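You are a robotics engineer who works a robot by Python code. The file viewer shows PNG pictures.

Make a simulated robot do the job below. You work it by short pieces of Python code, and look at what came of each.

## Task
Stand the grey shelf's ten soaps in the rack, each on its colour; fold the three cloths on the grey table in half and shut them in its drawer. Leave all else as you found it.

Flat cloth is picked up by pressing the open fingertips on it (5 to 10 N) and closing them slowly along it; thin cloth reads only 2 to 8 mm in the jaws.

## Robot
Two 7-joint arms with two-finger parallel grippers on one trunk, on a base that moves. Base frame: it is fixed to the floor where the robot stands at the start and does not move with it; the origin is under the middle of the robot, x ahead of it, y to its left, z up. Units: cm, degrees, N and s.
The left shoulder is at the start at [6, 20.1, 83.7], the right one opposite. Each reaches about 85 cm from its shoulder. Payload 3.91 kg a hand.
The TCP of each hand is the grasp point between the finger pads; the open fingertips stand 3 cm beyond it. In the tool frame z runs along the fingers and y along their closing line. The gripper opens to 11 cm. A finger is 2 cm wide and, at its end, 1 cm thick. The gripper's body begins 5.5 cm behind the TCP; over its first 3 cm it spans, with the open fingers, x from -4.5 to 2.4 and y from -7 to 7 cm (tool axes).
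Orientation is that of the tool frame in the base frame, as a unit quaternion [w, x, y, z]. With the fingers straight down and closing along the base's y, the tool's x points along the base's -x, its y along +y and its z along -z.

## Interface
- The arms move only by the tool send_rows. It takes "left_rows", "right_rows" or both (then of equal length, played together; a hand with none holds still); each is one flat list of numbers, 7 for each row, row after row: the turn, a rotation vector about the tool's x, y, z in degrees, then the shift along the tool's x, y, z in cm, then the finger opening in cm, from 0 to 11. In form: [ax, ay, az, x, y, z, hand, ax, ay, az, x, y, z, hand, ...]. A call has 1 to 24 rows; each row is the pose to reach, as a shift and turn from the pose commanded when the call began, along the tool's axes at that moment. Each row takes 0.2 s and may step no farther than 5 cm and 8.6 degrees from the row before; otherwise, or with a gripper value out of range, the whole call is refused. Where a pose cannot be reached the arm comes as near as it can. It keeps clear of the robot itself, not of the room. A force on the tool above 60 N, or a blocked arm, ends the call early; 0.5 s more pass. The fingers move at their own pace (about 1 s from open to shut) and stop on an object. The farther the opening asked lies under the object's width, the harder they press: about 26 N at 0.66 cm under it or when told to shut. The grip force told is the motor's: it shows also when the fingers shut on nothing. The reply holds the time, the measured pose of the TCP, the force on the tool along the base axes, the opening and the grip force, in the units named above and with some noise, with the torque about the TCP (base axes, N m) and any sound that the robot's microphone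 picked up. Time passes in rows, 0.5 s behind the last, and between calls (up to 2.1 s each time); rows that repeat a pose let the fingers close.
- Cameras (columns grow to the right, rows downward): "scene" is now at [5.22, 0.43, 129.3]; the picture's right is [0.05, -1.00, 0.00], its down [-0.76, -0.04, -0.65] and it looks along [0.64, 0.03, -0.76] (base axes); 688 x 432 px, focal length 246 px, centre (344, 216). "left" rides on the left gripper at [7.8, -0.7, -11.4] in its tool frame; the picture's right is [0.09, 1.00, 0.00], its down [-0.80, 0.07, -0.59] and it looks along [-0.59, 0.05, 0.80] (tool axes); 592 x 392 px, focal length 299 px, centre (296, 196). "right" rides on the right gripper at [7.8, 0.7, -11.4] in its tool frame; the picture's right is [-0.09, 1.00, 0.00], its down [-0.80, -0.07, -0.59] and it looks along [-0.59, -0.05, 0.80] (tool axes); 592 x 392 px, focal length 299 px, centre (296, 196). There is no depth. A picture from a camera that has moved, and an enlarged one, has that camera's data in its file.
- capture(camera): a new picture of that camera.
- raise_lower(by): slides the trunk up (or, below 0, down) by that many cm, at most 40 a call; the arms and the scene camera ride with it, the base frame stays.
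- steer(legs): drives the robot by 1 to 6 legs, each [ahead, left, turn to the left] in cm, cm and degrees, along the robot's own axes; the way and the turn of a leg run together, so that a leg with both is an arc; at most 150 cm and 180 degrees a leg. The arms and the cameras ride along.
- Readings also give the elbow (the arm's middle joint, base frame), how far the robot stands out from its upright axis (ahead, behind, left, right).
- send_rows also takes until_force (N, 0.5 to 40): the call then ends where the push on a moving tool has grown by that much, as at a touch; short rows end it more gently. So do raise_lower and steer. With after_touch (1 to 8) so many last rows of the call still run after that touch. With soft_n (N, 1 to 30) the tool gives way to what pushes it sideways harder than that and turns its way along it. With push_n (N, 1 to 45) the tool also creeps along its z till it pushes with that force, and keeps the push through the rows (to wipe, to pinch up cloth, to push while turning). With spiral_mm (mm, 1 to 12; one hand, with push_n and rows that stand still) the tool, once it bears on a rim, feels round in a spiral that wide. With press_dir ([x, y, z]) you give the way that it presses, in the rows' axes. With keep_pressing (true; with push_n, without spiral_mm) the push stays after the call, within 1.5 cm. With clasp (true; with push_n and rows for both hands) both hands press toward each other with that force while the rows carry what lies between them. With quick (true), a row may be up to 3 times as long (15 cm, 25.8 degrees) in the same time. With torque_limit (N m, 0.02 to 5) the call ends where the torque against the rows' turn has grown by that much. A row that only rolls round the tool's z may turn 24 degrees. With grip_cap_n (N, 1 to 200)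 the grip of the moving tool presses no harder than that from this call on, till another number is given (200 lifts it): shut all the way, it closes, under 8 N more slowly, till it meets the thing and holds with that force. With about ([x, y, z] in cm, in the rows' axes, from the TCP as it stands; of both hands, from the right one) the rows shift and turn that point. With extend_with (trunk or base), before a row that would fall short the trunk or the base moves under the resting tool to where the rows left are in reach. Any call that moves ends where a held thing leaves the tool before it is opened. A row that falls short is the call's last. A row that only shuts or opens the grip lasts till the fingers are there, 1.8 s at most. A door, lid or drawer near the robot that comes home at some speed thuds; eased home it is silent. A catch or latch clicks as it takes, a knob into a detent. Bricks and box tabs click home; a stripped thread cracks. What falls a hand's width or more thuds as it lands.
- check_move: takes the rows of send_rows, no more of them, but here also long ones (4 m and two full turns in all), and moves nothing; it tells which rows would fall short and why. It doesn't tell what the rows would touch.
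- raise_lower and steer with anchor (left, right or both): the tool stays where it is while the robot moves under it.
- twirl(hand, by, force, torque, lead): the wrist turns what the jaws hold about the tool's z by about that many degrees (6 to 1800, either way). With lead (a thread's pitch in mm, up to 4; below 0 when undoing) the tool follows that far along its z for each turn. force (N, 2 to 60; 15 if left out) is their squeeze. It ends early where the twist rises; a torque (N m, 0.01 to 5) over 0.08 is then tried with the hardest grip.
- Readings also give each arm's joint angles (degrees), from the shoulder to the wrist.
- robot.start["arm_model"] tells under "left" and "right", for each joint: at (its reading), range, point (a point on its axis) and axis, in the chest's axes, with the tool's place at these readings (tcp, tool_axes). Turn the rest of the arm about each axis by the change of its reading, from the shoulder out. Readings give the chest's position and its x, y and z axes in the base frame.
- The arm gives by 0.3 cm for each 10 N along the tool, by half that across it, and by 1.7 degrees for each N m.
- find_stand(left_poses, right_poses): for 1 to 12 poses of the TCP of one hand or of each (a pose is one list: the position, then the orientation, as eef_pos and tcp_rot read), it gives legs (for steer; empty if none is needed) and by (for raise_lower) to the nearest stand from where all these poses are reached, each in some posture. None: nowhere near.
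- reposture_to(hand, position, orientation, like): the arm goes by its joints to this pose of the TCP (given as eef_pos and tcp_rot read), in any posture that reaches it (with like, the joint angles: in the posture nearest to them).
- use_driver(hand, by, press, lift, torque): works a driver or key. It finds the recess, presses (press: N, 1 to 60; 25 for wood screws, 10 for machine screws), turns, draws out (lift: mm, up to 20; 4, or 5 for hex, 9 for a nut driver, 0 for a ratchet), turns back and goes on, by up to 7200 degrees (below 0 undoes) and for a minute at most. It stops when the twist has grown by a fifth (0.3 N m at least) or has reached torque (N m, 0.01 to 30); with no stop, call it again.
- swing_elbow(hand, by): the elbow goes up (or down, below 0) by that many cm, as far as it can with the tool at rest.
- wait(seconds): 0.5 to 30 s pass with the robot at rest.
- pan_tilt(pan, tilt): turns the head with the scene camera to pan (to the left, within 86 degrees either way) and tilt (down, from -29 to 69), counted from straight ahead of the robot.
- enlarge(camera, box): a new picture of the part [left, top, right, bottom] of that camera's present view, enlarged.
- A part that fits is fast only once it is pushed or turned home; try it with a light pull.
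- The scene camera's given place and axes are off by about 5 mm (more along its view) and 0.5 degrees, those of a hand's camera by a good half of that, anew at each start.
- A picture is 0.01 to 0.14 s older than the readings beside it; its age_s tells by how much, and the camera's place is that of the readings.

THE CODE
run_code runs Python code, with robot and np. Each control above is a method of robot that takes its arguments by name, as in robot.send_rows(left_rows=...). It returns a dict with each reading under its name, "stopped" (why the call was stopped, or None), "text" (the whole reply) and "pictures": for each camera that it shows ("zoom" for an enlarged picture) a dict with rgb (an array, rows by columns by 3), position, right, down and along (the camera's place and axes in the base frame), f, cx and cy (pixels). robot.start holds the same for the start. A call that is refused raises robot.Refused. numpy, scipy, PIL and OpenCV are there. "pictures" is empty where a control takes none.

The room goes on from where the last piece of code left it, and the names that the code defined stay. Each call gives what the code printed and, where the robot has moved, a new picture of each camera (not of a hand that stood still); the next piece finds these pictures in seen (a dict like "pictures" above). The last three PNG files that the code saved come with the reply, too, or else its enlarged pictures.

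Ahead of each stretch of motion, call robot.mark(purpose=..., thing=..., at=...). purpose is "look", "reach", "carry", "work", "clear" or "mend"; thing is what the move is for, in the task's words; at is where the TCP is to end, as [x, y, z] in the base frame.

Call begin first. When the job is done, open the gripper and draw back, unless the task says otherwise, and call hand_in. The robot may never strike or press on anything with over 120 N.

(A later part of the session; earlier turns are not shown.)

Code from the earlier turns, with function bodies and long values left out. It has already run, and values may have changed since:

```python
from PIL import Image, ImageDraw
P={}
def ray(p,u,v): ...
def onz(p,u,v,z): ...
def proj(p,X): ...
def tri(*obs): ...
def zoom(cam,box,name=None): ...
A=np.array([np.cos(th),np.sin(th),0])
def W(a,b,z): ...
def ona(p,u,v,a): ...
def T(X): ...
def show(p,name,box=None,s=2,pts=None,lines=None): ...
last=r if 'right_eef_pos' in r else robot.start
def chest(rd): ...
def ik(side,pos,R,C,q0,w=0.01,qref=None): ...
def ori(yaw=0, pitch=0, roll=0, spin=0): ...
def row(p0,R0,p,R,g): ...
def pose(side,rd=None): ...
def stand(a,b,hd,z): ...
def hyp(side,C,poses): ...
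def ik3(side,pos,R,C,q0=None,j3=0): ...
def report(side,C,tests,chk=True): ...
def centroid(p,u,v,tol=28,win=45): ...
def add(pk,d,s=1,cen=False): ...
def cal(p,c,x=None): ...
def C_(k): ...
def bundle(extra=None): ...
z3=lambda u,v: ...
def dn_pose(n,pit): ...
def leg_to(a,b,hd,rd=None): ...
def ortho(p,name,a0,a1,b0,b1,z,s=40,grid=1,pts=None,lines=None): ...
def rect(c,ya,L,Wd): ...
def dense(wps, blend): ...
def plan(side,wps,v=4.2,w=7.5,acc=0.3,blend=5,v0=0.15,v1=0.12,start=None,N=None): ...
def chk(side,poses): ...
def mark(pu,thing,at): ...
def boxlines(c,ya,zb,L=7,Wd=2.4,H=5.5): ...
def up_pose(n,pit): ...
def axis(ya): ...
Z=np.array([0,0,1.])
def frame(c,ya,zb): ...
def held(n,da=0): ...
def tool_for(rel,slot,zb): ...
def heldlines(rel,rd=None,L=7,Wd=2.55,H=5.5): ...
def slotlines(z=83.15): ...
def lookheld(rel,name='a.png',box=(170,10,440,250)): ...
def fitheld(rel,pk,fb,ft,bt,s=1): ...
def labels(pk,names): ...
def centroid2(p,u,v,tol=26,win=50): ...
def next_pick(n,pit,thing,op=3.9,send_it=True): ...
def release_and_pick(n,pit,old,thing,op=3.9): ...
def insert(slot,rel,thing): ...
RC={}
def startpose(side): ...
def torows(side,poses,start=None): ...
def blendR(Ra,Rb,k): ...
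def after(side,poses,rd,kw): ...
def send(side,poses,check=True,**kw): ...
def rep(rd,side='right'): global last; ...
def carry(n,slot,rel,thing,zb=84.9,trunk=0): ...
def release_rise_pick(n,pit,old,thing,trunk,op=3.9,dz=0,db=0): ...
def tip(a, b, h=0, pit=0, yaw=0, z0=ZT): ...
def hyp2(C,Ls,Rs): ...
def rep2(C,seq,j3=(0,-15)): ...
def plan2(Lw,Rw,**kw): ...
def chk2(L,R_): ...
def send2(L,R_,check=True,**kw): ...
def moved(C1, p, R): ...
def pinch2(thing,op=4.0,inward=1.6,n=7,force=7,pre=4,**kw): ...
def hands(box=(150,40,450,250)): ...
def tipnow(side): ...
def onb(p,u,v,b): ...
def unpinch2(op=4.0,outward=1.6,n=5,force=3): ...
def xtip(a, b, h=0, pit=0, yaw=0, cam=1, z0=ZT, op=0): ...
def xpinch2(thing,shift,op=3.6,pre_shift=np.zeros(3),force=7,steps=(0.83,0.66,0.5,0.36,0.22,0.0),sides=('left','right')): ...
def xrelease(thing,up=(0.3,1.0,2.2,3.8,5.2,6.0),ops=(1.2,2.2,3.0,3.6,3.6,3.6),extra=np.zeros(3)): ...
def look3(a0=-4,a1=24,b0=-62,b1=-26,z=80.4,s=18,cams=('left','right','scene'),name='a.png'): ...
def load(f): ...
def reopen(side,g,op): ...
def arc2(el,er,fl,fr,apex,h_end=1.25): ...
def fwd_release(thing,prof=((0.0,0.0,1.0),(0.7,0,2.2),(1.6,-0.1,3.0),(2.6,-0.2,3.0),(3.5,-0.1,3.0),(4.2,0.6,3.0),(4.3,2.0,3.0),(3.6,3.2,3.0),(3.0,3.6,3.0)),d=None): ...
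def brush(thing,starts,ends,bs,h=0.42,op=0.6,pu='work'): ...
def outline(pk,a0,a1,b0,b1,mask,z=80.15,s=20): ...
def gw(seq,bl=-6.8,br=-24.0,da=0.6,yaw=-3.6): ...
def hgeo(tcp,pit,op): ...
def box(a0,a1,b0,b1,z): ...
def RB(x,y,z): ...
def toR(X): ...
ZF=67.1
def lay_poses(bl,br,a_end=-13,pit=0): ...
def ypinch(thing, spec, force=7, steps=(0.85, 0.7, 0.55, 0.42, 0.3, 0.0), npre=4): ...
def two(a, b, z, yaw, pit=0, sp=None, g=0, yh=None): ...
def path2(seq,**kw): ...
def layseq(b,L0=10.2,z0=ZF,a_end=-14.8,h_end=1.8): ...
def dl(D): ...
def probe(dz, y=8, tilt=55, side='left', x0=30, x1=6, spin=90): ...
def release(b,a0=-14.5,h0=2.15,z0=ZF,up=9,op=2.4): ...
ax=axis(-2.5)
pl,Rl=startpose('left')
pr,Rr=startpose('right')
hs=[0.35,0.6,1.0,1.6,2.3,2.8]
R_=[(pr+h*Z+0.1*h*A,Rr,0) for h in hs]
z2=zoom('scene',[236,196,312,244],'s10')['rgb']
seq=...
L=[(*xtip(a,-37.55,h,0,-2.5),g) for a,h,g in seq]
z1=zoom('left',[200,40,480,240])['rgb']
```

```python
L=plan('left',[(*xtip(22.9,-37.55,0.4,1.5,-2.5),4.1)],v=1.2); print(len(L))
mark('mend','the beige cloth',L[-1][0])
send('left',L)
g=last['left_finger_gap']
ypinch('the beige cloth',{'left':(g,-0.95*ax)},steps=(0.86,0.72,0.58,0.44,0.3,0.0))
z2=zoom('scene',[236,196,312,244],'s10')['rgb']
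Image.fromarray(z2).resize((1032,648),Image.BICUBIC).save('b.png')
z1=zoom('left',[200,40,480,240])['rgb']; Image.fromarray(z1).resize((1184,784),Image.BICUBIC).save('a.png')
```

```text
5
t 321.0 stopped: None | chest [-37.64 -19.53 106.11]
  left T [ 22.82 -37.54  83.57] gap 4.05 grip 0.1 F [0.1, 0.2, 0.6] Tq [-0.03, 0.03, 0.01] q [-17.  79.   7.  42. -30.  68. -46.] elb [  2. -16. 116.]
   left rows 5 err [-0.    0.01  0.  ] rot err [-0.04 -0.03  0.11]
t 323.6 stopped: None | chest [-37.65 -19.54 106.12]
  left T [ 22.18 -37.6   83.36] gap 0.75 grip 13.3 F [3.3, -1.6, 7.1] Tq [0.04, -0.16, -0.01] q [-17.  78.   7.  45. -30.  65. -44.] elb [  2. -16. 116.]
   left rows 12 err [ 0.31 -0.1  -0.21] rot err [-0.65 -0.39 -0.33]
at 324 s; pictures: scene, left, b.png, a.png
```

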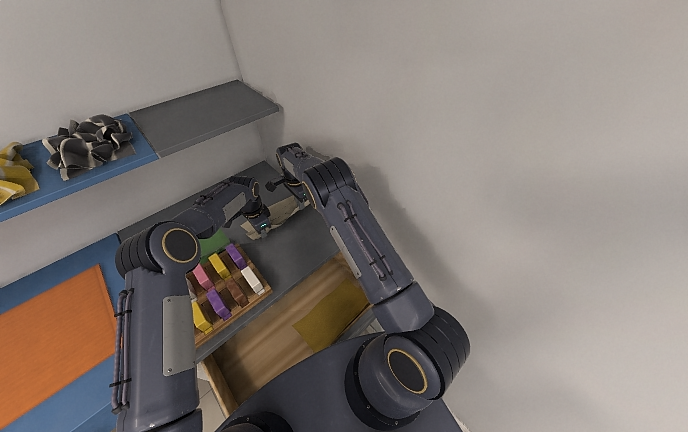

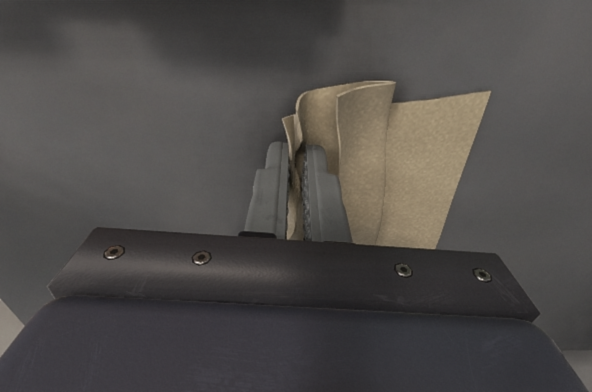

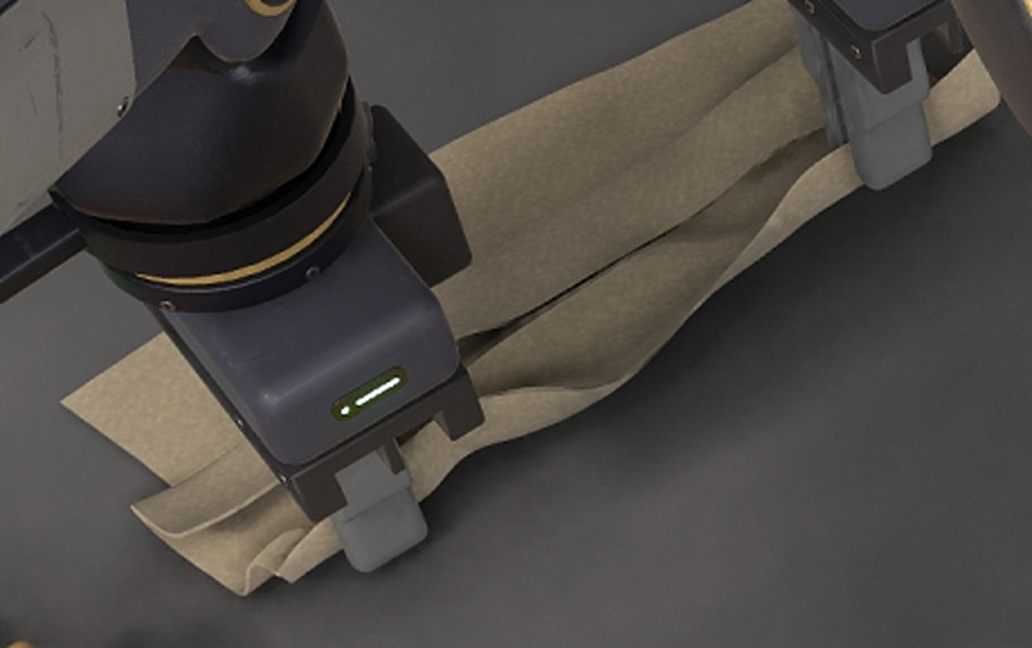

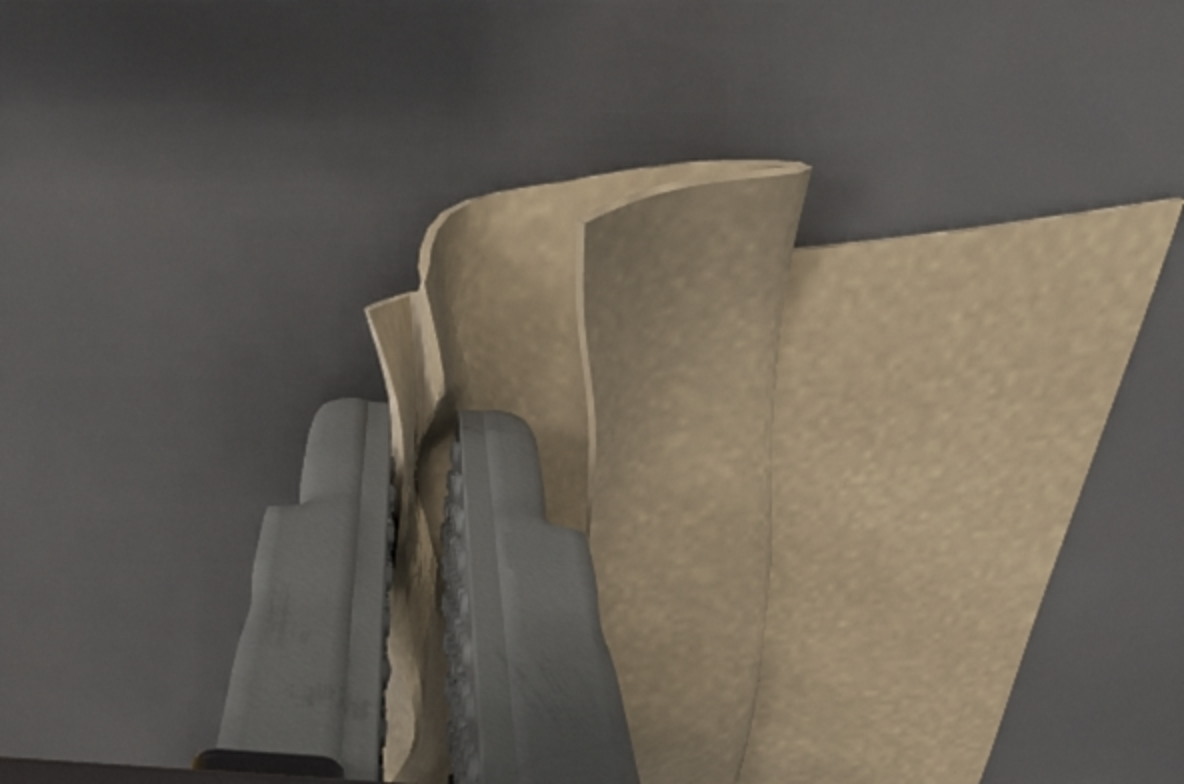

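```python
pl,Rl=startpose('left'); pr,Rr=startpose('right'); tl,tr=T(pl),T(pr)
span=16.95; bm=(tl[1]+tr[1])/2
e1=two(21.9,bm,86.5,-2.5); e2=two(19,bm+0.3,93.6,-1.5); e3=two(9,bm+1,94,0)
Lw=[(pl+1.0*Z,Rl,0),e1[0],e2[0],e3[0]]; Rw=[(pr+0.3*Z,Rr,0),e1[1],e2[1],e3[1]]
L,R_=plan2(Lw,Rw,v=2.3,blend=[0.5,3,5],acc=0.15,v0=0.08); print(len(L),chk2(L,R_))
for (p,R,g),(p2,_,_) in zip(L,R_): print(T(p+3*R[:,2]).round(1)[[0,2]],T(p2).round(1)[[0,2]]-[0,3],round(np.linalg.norm(p-p2),1))
mark('carry','the beige cloth',R_[-1][0])
send2(L,R_)
uv=proj(C_('s9'),[W(9,b,z) for b in (-30,-60) for z in (80,97)]); lo=uv.min(0); hi=uv.max(0)
zoom('scene',[int(lo[0]),int(lo[1]),int(hi[0]),int(hi[1])],'s11'); show(P['s11'],'a.png',s=1.5)
hands((200,0,400,200))
```

```text
16 every row is in reach
[22.3 80.7] [21.8 82.9] 16.9
[22.3 81.4] [21.7 83.5] 16.9
[22.3 82.3] [21.7 84.3] 16.9
[22.3 83.7] [21.6 85.4] 16.9
[22.2 85.3] [21.3 86.8] 17.0
[21.8 87.2] [20.8 88.4] 17.0
[21.1 89.3] [20.1 90.2] 17.0
[20.1 91.2] [19.  91.9] 16.9
[18.4 92.7] [17.3 93.1] 16.9
[16.4 93.5] [15.4 93.6] 16.9
[14.4 93.8] [13.6 93.8] 16.9
[12.6 93.9] [12.2 93.9] 16.9
[11.2 93.9] [11.  93.9] 16.9
[10.2 94. ] [10. 94.] 16.9
[ 9.4 94. ] [ 9.4 94. ] 16.9
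[ 9. 94.] [ 9. 94.] 17.0
t 327.3 stopped: None | chest [-37.72 -19.52 106.12]
  left T [  8.77 -36.4   96.65] gap 0.35 grip 4.2 F [0.1, -0.3, 0.7] Tq [0.01, 0.01, 0.0] q [-27.  51.   9.  77. -26.  66. -29.] elb [ -5. -11. 130.]
  right T [  8.93 -53.43  96.91] gap 0.25 grip 9.0 F [0.1, 0.3, -0.1] Tq [-0.04, 0.01, 0.0] q [-23.  42. -31.  82.  -0.  60.  74.] elb [-18. -46. 133.]
   left rows 16 err [-0.23  0.08 -0.35] rot err [0.15 0.18 0.25]
   right rows 16 err [-0.07  0.   -0.09] rot err [-0.18  0.15 -0.07]
at 328 s; pictures: scene, right, left, a.png, h.png
```

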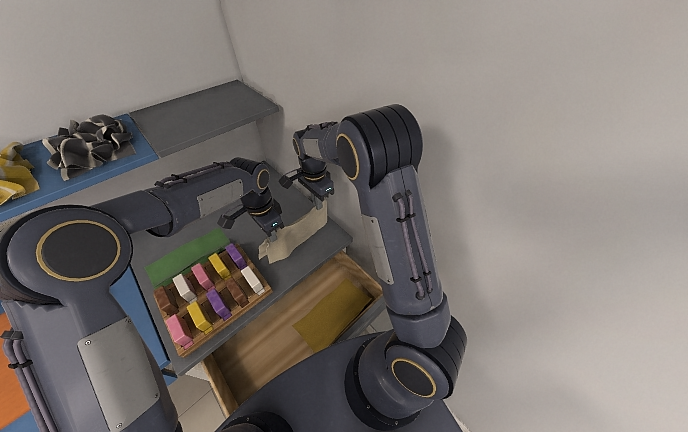

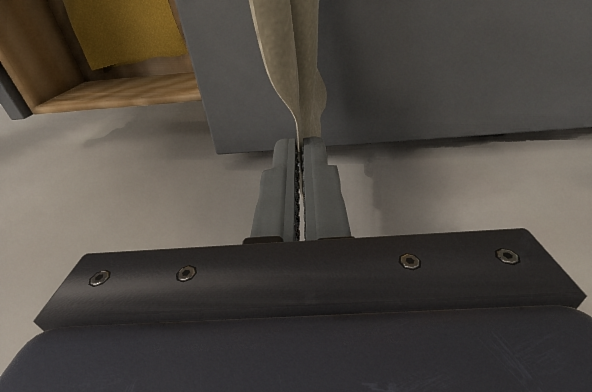

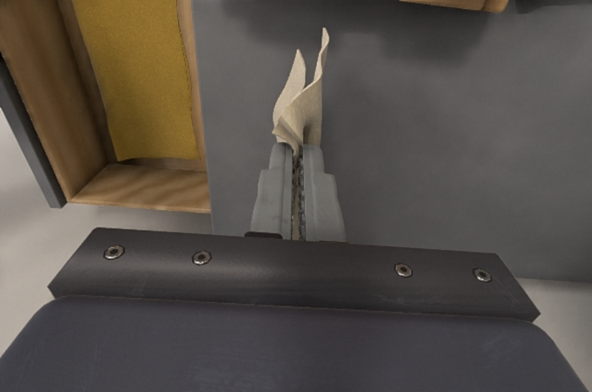

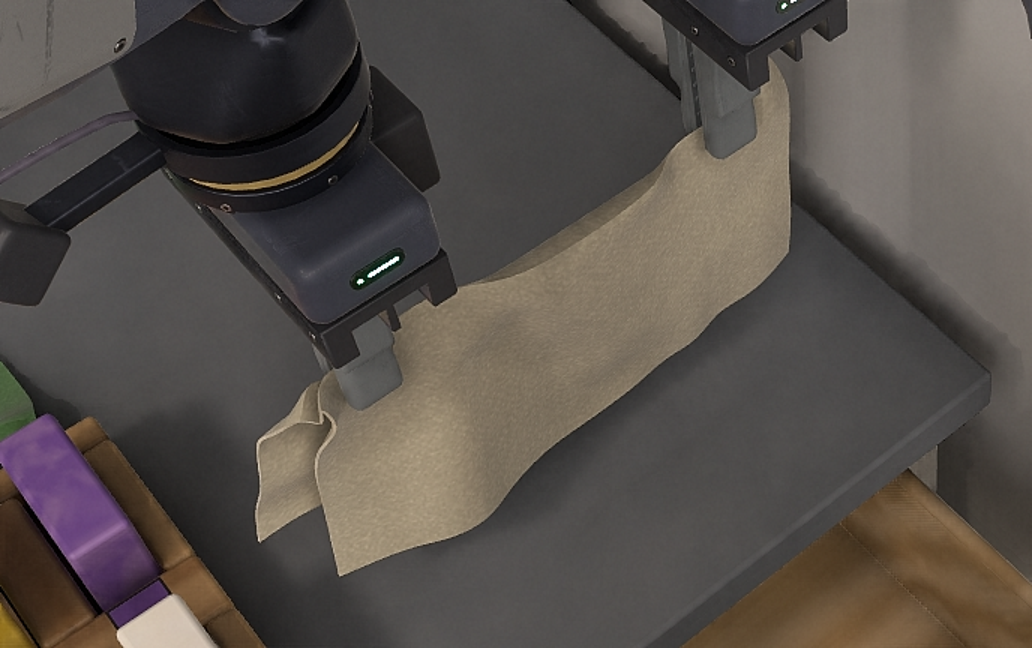

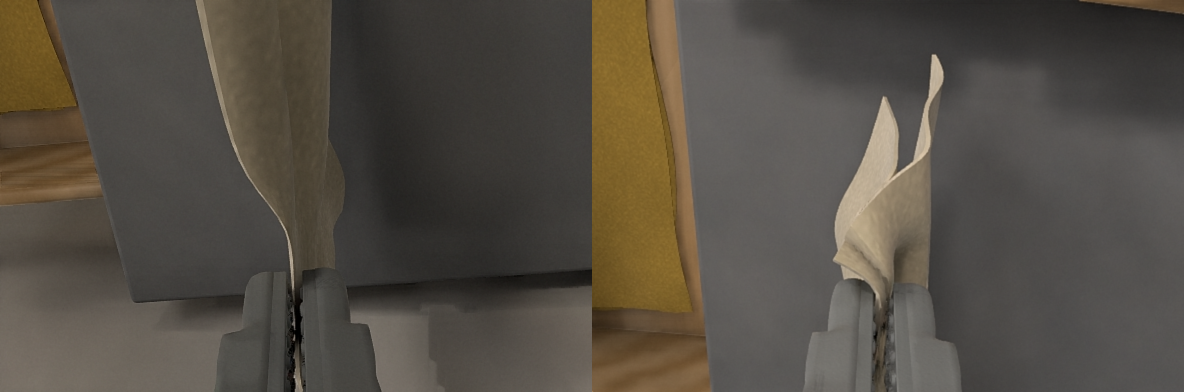

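```python
P['l11']=robot.capture(camera='left')['pictures']['left']
s,l=C_('s11'),C_('l11')
for n,a_,b_ in (('near',(340/1.5,575/1.5),(298,49)),('far',(259/1.5,541/1.5),(324,28))):
    X,e=tri((s,*a_),(l,*b_)); print(n,T(X),e)
for u,v in ((340,575),(480,525),(550,445),(700,335),(789,252)):
    print([T(ona(s,u/1.5,v/1.5,a)).round(1) for a in (8.3,9,9.7)])
ll,lr=lay_poses(-10,-27,a_end=-14.5)
for a_s,b_s,hd in ((-45,-19.5,-15),(-45,-19.5,-5),(-46,-17,-5),(-48,-17,0)):
    C=stand(a_s,b_s,hd,106.1)
    print(a_s,b_s,hd,hyp2(C,ll,lr)[:330])
    rep2(C,{'start':(ll[0],lr[0]),'lay':(ll[-1],lr[-1])},j3=(8,-27))
```

```text
near [  8.72 -32.56  83.82] [0.01, 0.01]
far [ 10.18 -30.69  86.89] [0.02, 0.02]
[array([  8.3, -32.5,  84.5]), array([  9. , -32.6,  83.4]), array([  9.7, -32.7,  82.3])]
[array([  8.3, -38.4,  81.4]), array([  9. , -38.7,  80.2]), array([  9.7, -38.9,  79. ])]
[array([  8.3, -42.4,  83.3]), array([  9. , -42.7,  82.2]), array([  9.7, -43. ,  81.1])]
[array([  8.3, -50.5,  83.6]), array([  9. , -50.9,  82.4]), array([  9.7, -51.4,  81.3])]
[array([  8.3, -55.7,  84.9]), array([  9. , -56.2,  83.8]), array([  9.7, -56.7,  82.7])]
-45 -19.5 -15 every row is in reach
start: l [  8.  39.   8. 119. -52.  33. -31.] e0.0 elb[-11.   4. 130.] | r [-49.  64. -27.  94.  12.  38.  98.] e0.0 elb[-21. -30. 128.] | 
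lay: l [  15.   64.    9.  133. -125.   34.   43.] e0.0 elb[ -3.   3. 117.] | r [-55.  78. -25. 113.  62.  13.  57.] e0.0 elb[-20. -23. 122.] | 
-45 -19.5 -5 every row is in reach
start: l [ -2.  46.   8. 112. -47.  36. -35.] e0.0 elb[-13.   5. 129.] | r [-42.  57. -27. 102.   8.  33. 102.] e0.0 elb[-19. -31. 130.] | 
lay: l [   3.   66.    9.  127. -113.   31.   32.] e0.0 elb[ -6.   3. 118.] | r [-39.  72. -18. 119.  43.   0.  73.] e0.0 elb[-15. -27. 123.] | 
-46 -17 -5 every row is in reach
start: l [ -6.  48.   8. 108. -45.  38. -34.] e0.0 elb[-13.   6. 128.] | r [-38.  56. -27. 102.   7.  33. 100.] e0.0 elb[-19. -30. 130.] | 
lay: l [  -2.   67.    8.  124. -106.   29.   29.] e0.0 elb[ -7.   3. 119.] | r [-34.  71. -19. 120.  38.   0.  73.] e0.0 elb[-15. -27. 123.] | 
-48 -17 0 every row is in reach
start: l [-10.  53.   8.  99. -41.  42. -40.] e0.0 elb[-16.   6. 127.] | r [-32.  54. -27. 101.   5.  33. 101.] e0.0 elb[-19. -30. 130.] | 
lay: l [ -7.  68.   8. 117. -92.  27.  14.] e0.0 elb[-11.   4. 119.] | r [-29.  69. -20. 119.  39.   0.  71.] e0.0 elb[-15. -27. 123.] |
at 329 s; pictures: scene
```

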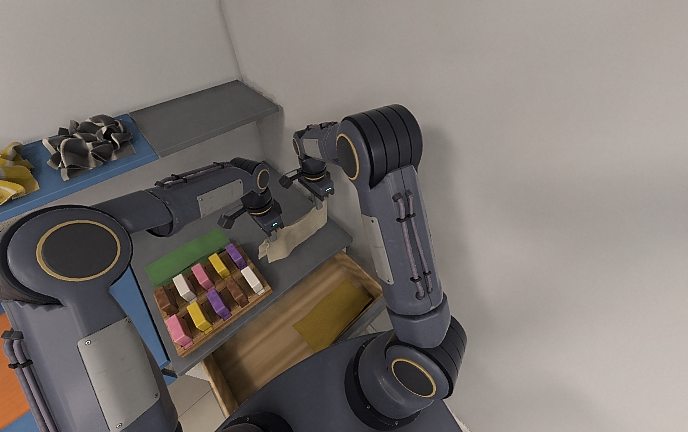

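```python
lg=leg_to(-47.7,-19.5,-15); print(lg)
mark('carry','the beige cloth',W(-2.4,-26.9,82.6))
rep(robot.steer(legs=[lg]),'both'); RC.clear()
pl,Rl=startpose('left'); pr,Rr=startpose('right'); tl,tr=T(pl),T(pr); span=17.05
seq=[dict(a=-5,b=-39,z=93.5,yaw=0),dict(a=-5,b=-19.6,z=90.5,yaw=0),dict(a=-4.6,b=-19.2,z=83.5,yaw=0),dict(a=-2.5,b=-19.2,z=79.8,yaw=0)]
L,R_=path2(seq,v=2.6,blend=[5,6,3],acc=0.18); print(len(L),chk2(L,R_))
for (p,R,g) in L: print(T(p+3*R[:,2]).round(1),end=' ')
```

```text
[-9.65, -2.56, -0.01]
t 330.5 stopped: None | chest [-47.66 -19.45 106.12]
  left T [ -1.2 -36.4  96.6] gap 0.35 grip 3.1 F [0.1, -0.2, 0.4] Tq [-0.02, 0.02, 0.0] q [-27.  52.   9.  77. -26.  66. -29.] elb [-15. -11. 130.]
  right T [ -1.09 -53.46  96.92] gap 0.25 grip 9.4 F [0.0, 0.0, -0.4] Tq [0.01, 0.0, 0.0] q [-23.  42. -31.  82.  -0.  60.  74.] elb [-28. -46. 133.]
19 every row is in reach
[ -1.5 -35.9  93.6] [ -2.1 -35.   93.6] [ -2.8 -33.8  93.6] [ -3.6 -32.2  93.5] [ -4.4 -30.   93.3] [ -4.9 -27.6  93. ] [ -5.  -25.2  92.7] [ -5.  -22.7  92.3] [ -5.  -20.3  91.9] [ -5.  -17.8  91.5] [ -5.  -15.4  91.1] [ -5.  -13.1  90.2] [ -4.9 -11.3  88.5] [ -4.7 -10.8  86.1] [ -4.4 -10.7  84. ] [ -3.8 -10.7  82.3] [ -3.2 -10.7  81.1] [ -2.8 -10.7  80.2] [ -2.5 -10.7  79.8]
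at 331 s; pictures: scene, right, left
```

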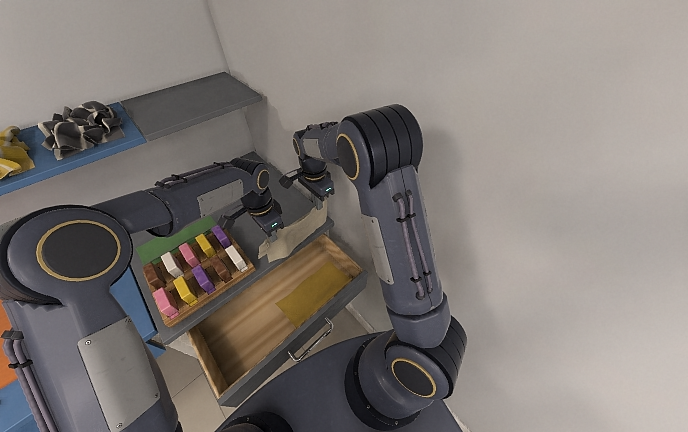

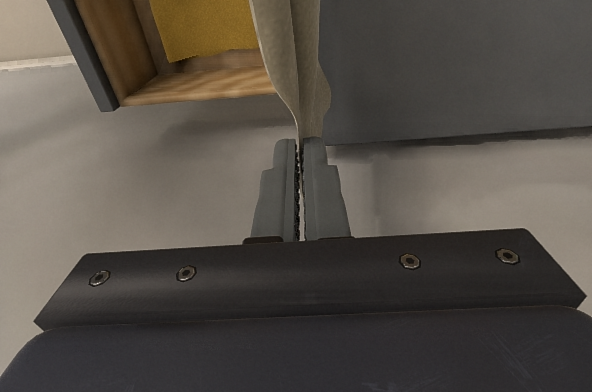

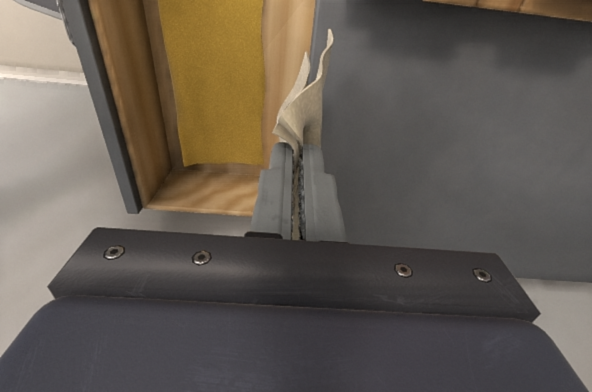

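```python
l=C_('lz')
print('white top near',T(onz(l,712/1.5,325/1.5,87.1)),'brown',T(onz(l,720/1.5,35/1.5,87.1)),'base of white',T(onz(l,641/1.5,258/1.5,83.3)),'rack front top',T(onz(l,572/1.5,300/1.5,83.3)))
zoom('scene',[140,215,270,335],'s12'); s=C_('s12')
show(s,'a.png',s=1.5,lines=[[W(4.3,-2,87.1),W(4.3,-29,87.1)],[W(2,-2,83.3),W(2,-29,83.3)]])
```

```text
white top near [  3.69 -24.63  87.1 ] brown [  3.86 -19.7   87.1 ] base of white [  3.57 -24.56  83.3 ] rack front top [  1.97 -25.12  83.3 ]
at 332 s; pictures: a.png
```

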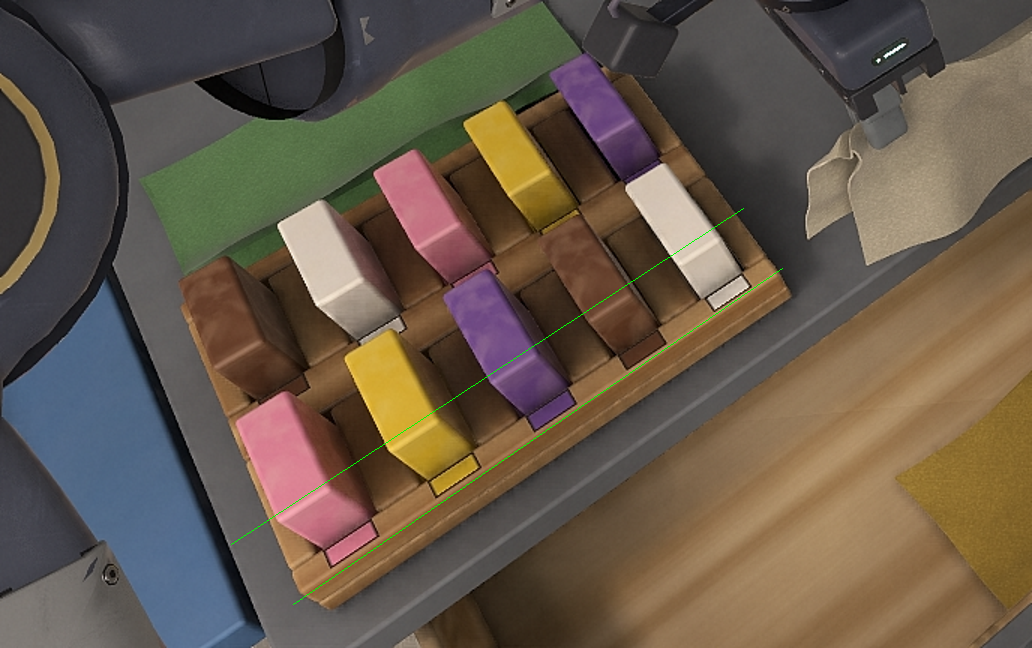

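```python
seq=[dict(a=-5,b=-39,z=93.5,yaw=0,pit=2),dict(a=-5,b=-19.8,z=90.5,yaw=0,pit=7),dict(a=-4.6,b=-19.4,z=83.5,yaw=0,pit=9),dict(a=-2.5,b=-19.4,z=79.4,yaw=0,pit=9)]
L,R_=path2(seq,v=2.6,blend=[5,6,3],acc=0.18); print(len(L),chk2(L,R_))
print([ (T(p-5.5*R[:,2]+5.9*np.sign(R[:,1]@A)*R[:,1]).round(1)[[0,2]]).tolist() for p,R,g in L[-7:]])
send2(L,R_)
cp_=robot.capture(camera='scene')['pictures']['scene']; P['s13']=cp_
uv=proj(C_('s13'),[W(-2.5,b,z) for b in (-2,-35) for z in (66,82)]); lo=uv.min(0); hi=uv.max(0)
zoom('scene',[int(lo[0]),int(lo[1]),int(hi[0]),int(hi[1])],'s13'); show(P['s13'],'a.png',s=1.5)
for c in ('left','right'): P[c[0]+'13']=robot.capture(camera=c)['pictures'][c]
```

```text
19 every row is in reach
[[-0.1, 97.6], [-0.1, 95.2], [0.2, 93.1], [0.8, 91.4], [1.3, 90.1], [1.8, 89.3], [2.0, 88.8]]
t 336.6 stopped: None | chest [-47.66 -19.33 106.12]
  left T [ -2.92 -10.9   82.38] gap 0.35 grip 4.0 F [-0.1, 0.0, 0.2] Tq [-0.02, 0.0, 0.0] q [-11.  41. -13. 121. -54.  17. -23.] elb [-15.  -2. 132.]
  right T [ -3.   -27.94  82.45] gap 0.25 grip 8.6 F [0.1, 0.2, -0.3] Tq [-0.01, 0.0, 0.0] q [-47.  62. -25.  97.   5.  26. 103.] elb [-24. -31. 128.]
   left rows 19 err [ 0.05 -0.02 -0.11] rot err [ 0.13 -0.1  -0.04]
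   right rows 19 err [-0.03 -0.02 -0.04] rot err [ 0.36 -0.01  0.06]
at 337 s; pictures: scene, right, left, a.png
```

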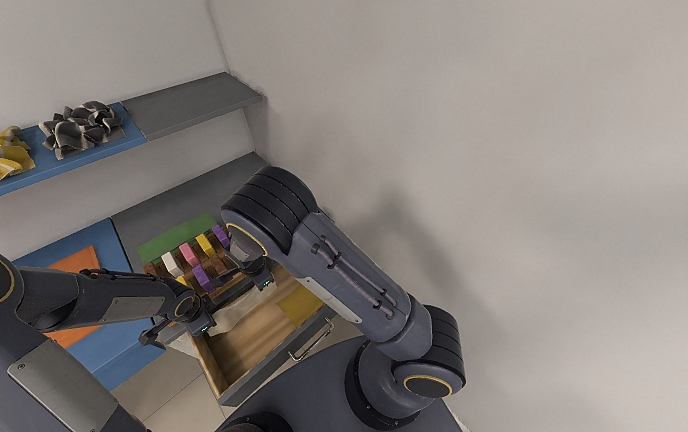

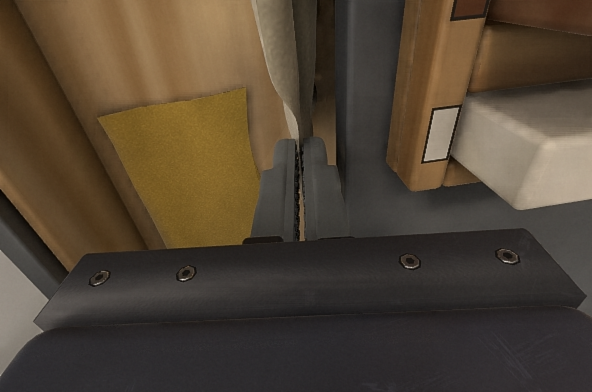

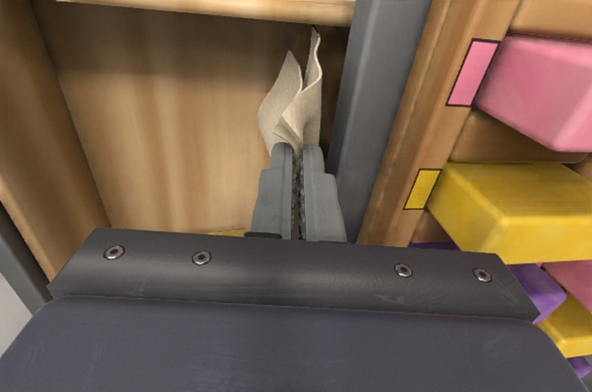

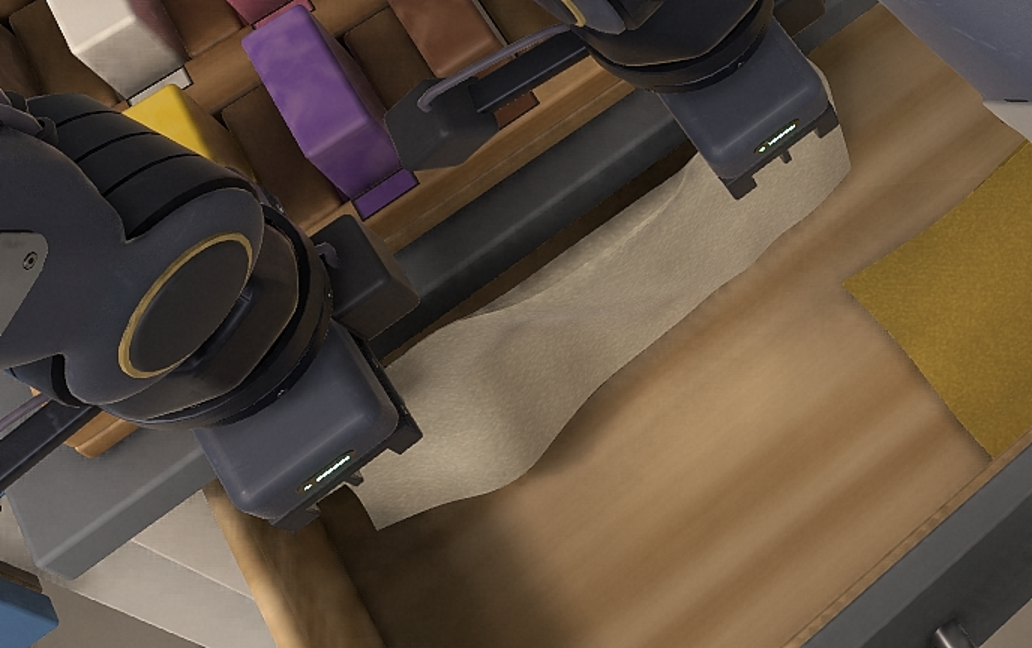

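```python
b=-19.4
seq=[dict(a=-2.6,b=b,z=ZF+9.7,yaw=0,pit=9),dict(a=-6.9,b=b,z=ZF+8.4,yaw=0,pit=7),dict(a=-14.5,b=b,z=ZF+2.15,yaw=0,pit=0)]
L,R_=path2(seq,v=1.25,blend=[1.2,2.5],acc=0.3,v1=0.25); print(len(L))
mark('carry','the beige cloth',R_[-1][0])
send2(L,R_)
for c in ('left','right'): P[c[0]+'14']=robot.capture(camera=c)['pictures'][c]
hands((200,20,520,240))
```

```text
16
t 340.4 stopped: None | chest [-47.68 -19.35 106.12]
  left T [-14.47 -10.91  72.28] gap 0.35 grip 2.9 F [0.4, -0.5, 0.2] Tq [0.03, 0.05, -0.01] q [-30.  69. -33. 130. -50. -15. -12.] elb [-13. -19. 123.]
  right T [-14.46 -27.95  72.19] gap 0.25 grip 8.2 F [0.1, 0.2, -0.3] Tq [0.0, 0.0, 0.0] q [-44.  72. -19. 110.   9.  11. 103.] elb [-21. -29. 123.]
   left rows 16 err [ 0.03 -0.04  0.03] rot err [-0.07 -0.09 -0.07]
   right rows 16 err [ 0.04 -0.03 -0.06] rot err [-0.16 -0.02  0.  ]
at 340 s; pictures: scene, right, left, h.png
```

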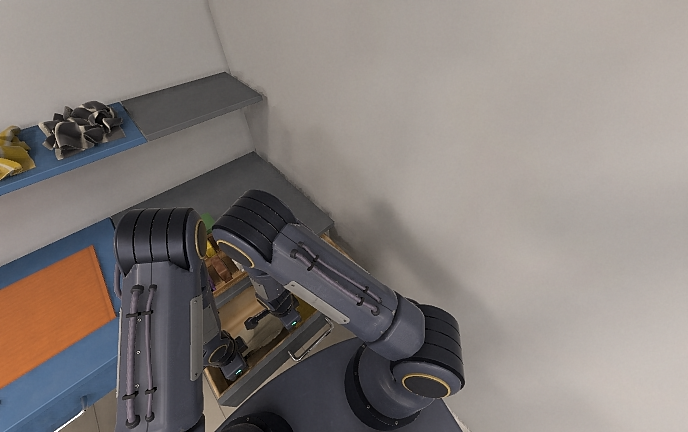

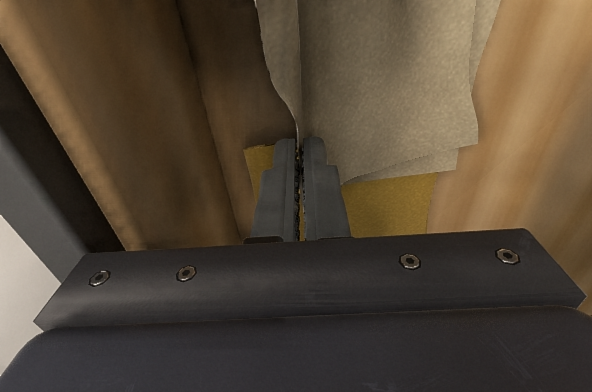

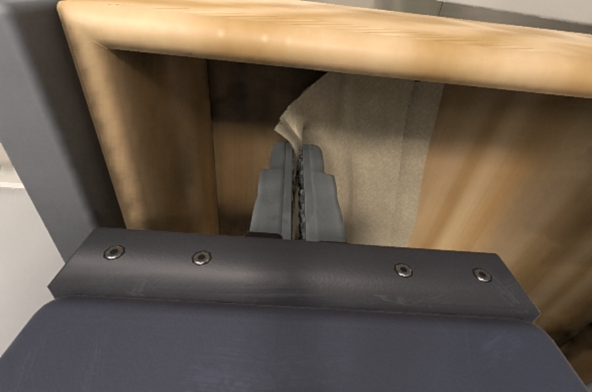

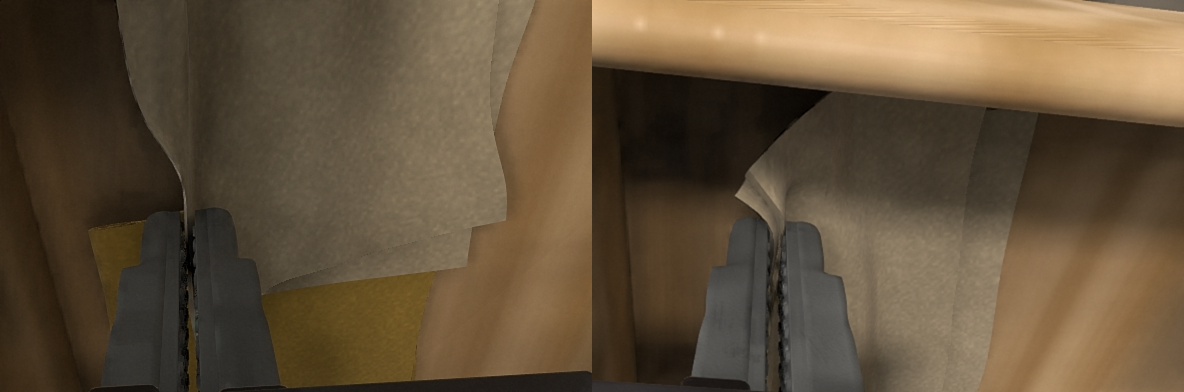

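```python
L,R_=release(-19.43,up=8); L,R_=L[:7],R_[:7]
for a,h,g in ((-15.8,8,2.6),(-15,11.5,2.9),(-13.8,15.2,3.2),(-12.2,18.7,3.5),(-10.4,21.5,3.8),(-8.8,23.3,4),(-7.7,24.2,4),(-7.2,24.5,4)):
    l_,r_=two(a,-19.43+max(0,h-8)*0.12,ZF+h,0,g=g); L.append(l_); R_.append(r_)
print(chk2(L,R_))
mark('clear','the beige cloth',R_[-1][0])
send2(L,R_)
look3(-21,2,-36,-3,ZF+0.4,s=15)
```

```text
every row is in reach
t 344.5 stopped: None | chest [-47.71 -19.3  106.16]
  left T [-7.28 -8.83 94.61] gap 4.05 grip 0.1 F [0.0, 0.1, 0.3] Tq [-0.03, 0.01, 0.0] q [ -5.  17.   0. 122. -28.  46. -50.] elb [-25.   6. 137.]
  right T [ -7.28 -25.96  94.64] gap 4.05 grip 0.1 F [-0.2, -0.1, -0.4] Tq [0.01, -0.05, 0.01] q [-55.  47. -27.  97.   4.  51. 107.] elb [-31. -33. 135.]
   left rows 15 err [-0.08  0.09  0.01] rot err [-0.22 -0.26  0.25]
   right rows 15 err [-0.08  0.01  0.04] rot err [-0.02  0.16  0.09]
at 345 s; pictures: scene, right, left, a.png
```

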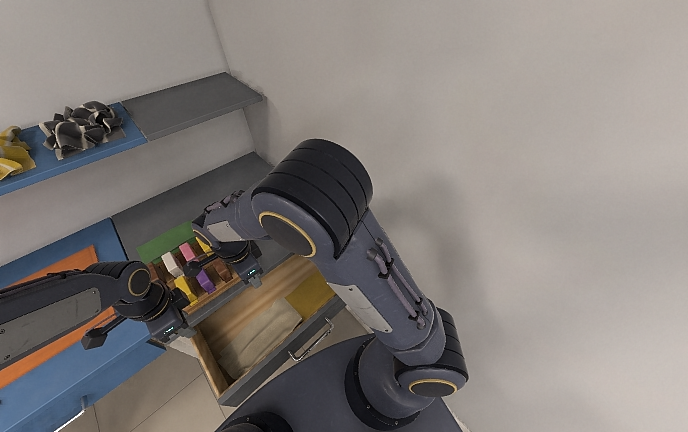

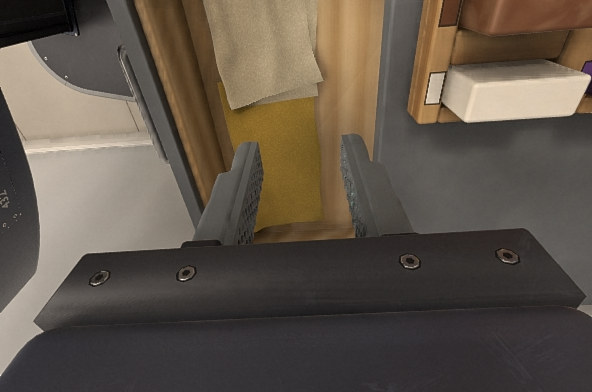

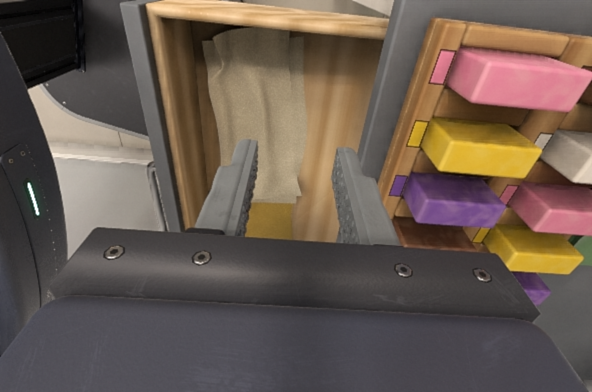

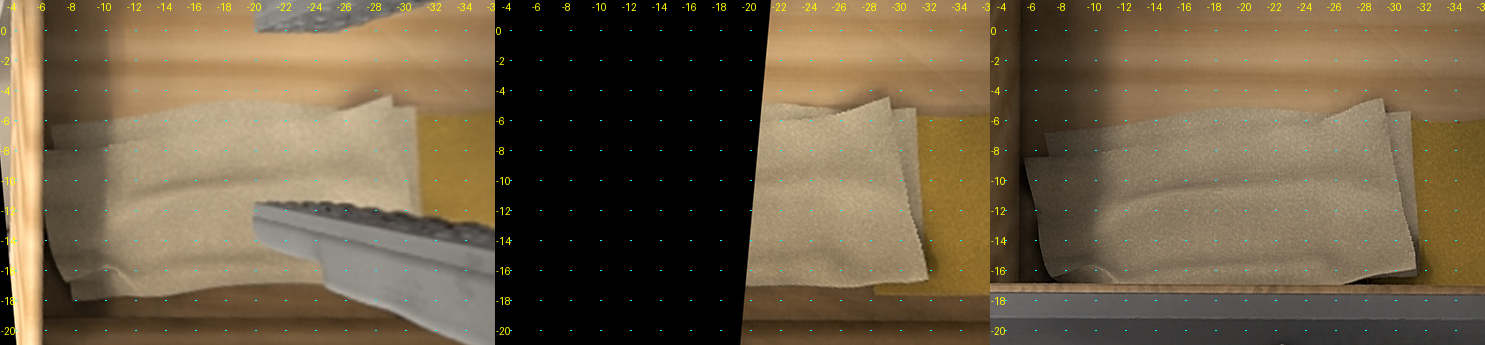

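```python
C=stand(-38.2,-16,-4,106.16)
hl_=xtip(26.3,-6.8,10,0,-2.5); hr_=xtip(25.5,-24,10,0,-2.5)
print(hyp2(C,[hl_,xtip(27,-6.8,0,0,-2.5)],[hr_,xtip(26.2,-24,0,0,-2.5)]))
rep2(C,{'hover':(hl_,hr_)},j3=(8,-27))
ml,mr=moved(C,*hl_),moved(C,*hr_); print(T(ml[0]),T(mr[0]))
L,R_=plan2([(*ml,4.5)],[(*mr,4.5)],v=4.0); print(len(L),chk2(L,R_))
# the mast, from the hand pictures
l,r=C_('lc'),C_('rc'); cp,cR=chest(last)
for u,v in ((86,20),(84,68)):
    o,d=ray(l,u,v); o2,d2=cR.T@(o-cp),cR.T@d; print([ (o2+d2*(x-o2[0])/d2[0]).round(1).tolist() for x in (0,4,8)])
print(leg_to(-38.2,-16,-4))
```

```text
every row is in reach
hover: l [ -5.  61.   8.  51. -28.  74. -70.] e0.0 elb[ -1.   5. 122.] | r [-26.  72. -27.  40.   6.  76. 102.] e0.0 elb[ -4. -29. 121.] | 
[ 17.35 -22.65  93.15] [ 13.27 -39.38  93.15]
10 every row is in reach
[[0.0, 8.9, -63.6], [4.0, 11.2, -56.0], [8.0, 13.5, -48.4]]
[[0.0, 0.3, -62.1], [4.0, 3.7, -54.7], [8.0, 7.0, -47.3]]
[8.85, 4.84, 11.07]
at 345 s; pictures: scene
```

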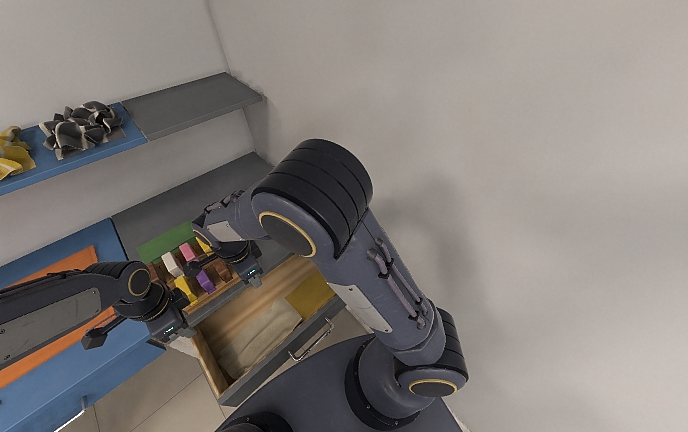

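```python
mark('reach','the green cloth',hr_[0])
rep(robot.steer(legs=[leg_to(-38.2,-16,-4)]),'both'); RC.clear()
L,R_=plan2([(*hl_,4.5)],[(*hr_,4.5)],v=4.0); print(len(L))
send2(L,R_)
for c in ('scene','left','right'): P[c[0]+'15']=robot.capture(camera=c)['pictures'][c]
look3(20,40,-31,0,80.6,s=16)
z1=zoom('left',[230,0,450,146])['rgb']; z2=zoom('right',[230,0,450,146])['rgb']
Image.fromarray(np.hstack([z1,z2])).save('b.png')
```

```text
t 346.0 stopped: None | chest [-38.22 -15.94 106.16]
  left T [-0.56  2.09 94.59] gap 4.05 grip 0.1 F [0.2, 0.0, 0.5] Tq [-0.02, 0.03, 0.0] q [ -5.  17.   0. 122. -28.  46. -50.] elb [-20.  13. 137.]
  right T [  2.73 -14.71  94.62] gap 4.05 grip 0.0 F [0.1, 0.1, 0.0] Tq [-0.02, 0.0, 0.0] q [-55.  47. -27.  97.   4.  51. 107.] elb [-19. -26. 135.]
10
t 349.1 stopped: None | chest [-38.12 -16.02 106.16]
  left T [26.34 -6.78 93.14] gap 4.35 grip 0.0 F [-0.2, -0.1, 0.1] Tq [0.01, -0.01, 0.0] q [ -6.  60.   6.  52. -26.  73. -70.] elb [ -2.   4. 123.]
  right T [ 25.45 -24.06  93.15] gap 4.35 grip 0.0 F [-0.1, 0.1, -0.1] Tq [-0.02, -0.03, 0.01] q [-27.  71. -28.  42.   7.  75. 102.] elb [ -5. -29. 122.]
   left rows 10 err [ 0.04  0.02 -0.01] rot err [0.16 0.01 0.02]
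   right rows 10 err [-0.05 -0.06  0.  ] rot err [-0.24 -0.1  -0.21]
at 349 s; pictures: scene, right, left, a.png, b.png
```

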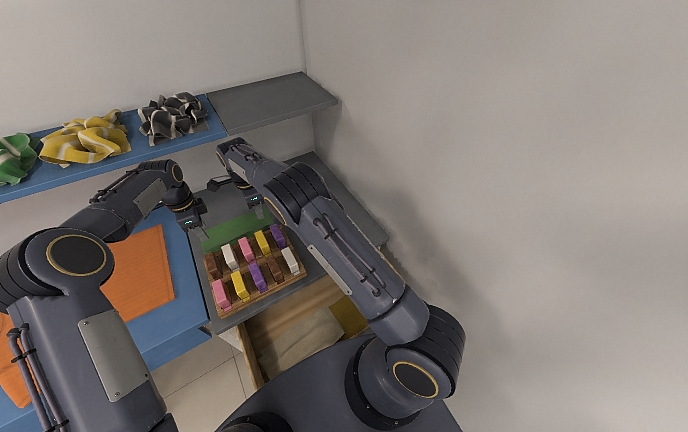

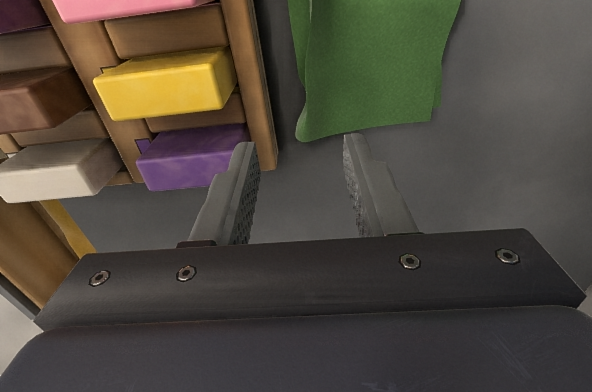

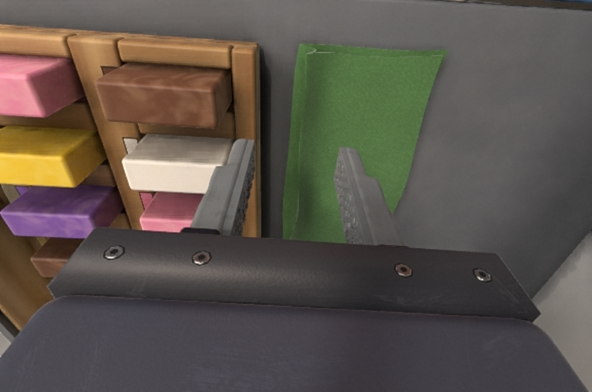

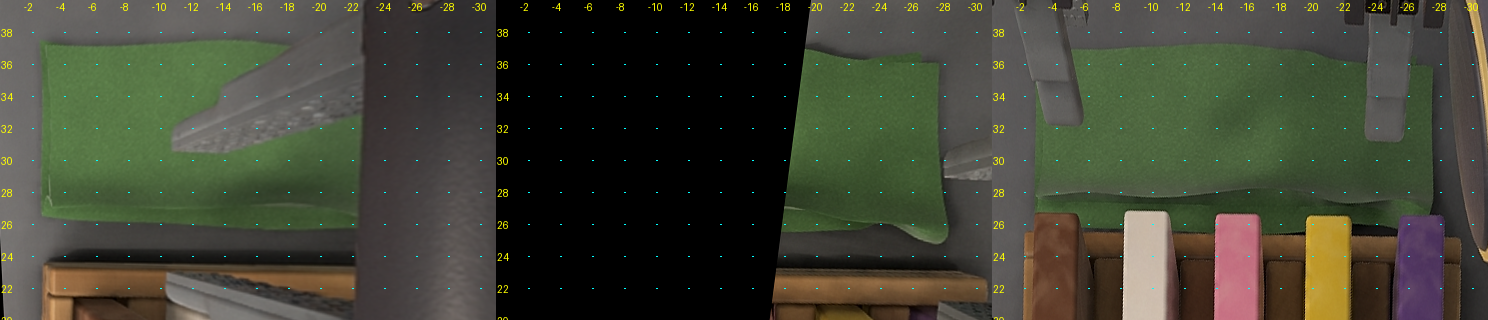

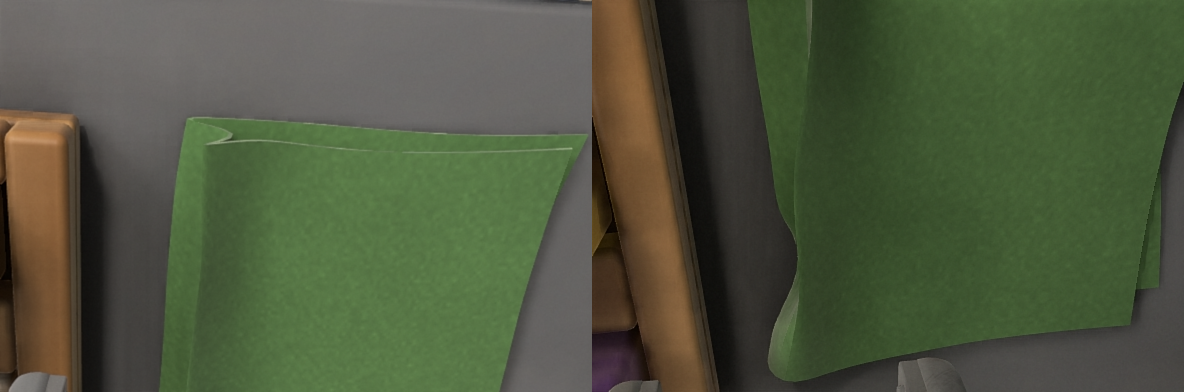

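```python
gl=lambda h:(*xtip(26.75,-6.8,h,4,-2.5,op=2.5),2.5); gr=lambda h:(*xtip(26.25,-24.0,h,4,-2.5,op=2.5),2.5)
L,R_=plan2([gl(4),gl(0.2)],[gr(4),gr(0.2)],v=2.0,blend=2); print(len(L))
mark('reach','the green cloth',R_[-1][0])
send2(L,R_)
hands()
print(tipnow('left'),tipnow('right'))
```

```text
8
t 351.2 stopped: None | chest [-38.12 -16.01 106.16]
  left T [26.51 -6.79 83.48] gap 2.45 grip 0.0 F [0.3, -0.4, 0.3] Tq [0.04, 0.05, 0.01] q [ -4.  66.   4.  58. -29.  56. -68.] elb [  0.   4. 120.]
  right T [ 26.07 -23.98  83.48] gap 2.55 grip 0.0 F [0.3, 0.0, -0.1] Tq [-0.01, 0.03, 0.0] q [-25.  77. -28.  47.   8.  59. 102.] elb [ -3. -28. 118.]
   left rows 8 err [-0.03  0.   -0.01] rot err [-0.14 -0.05 -0.06]
   right rows 8 err [ 0.03  0.01 -0.01] rot err [-0.17  0.26  0.11]
[26.72 -6.8  80.49] [ 26.29 -23.98  80.49]
at 351 s; pictures: scene, right, left, h.png
```

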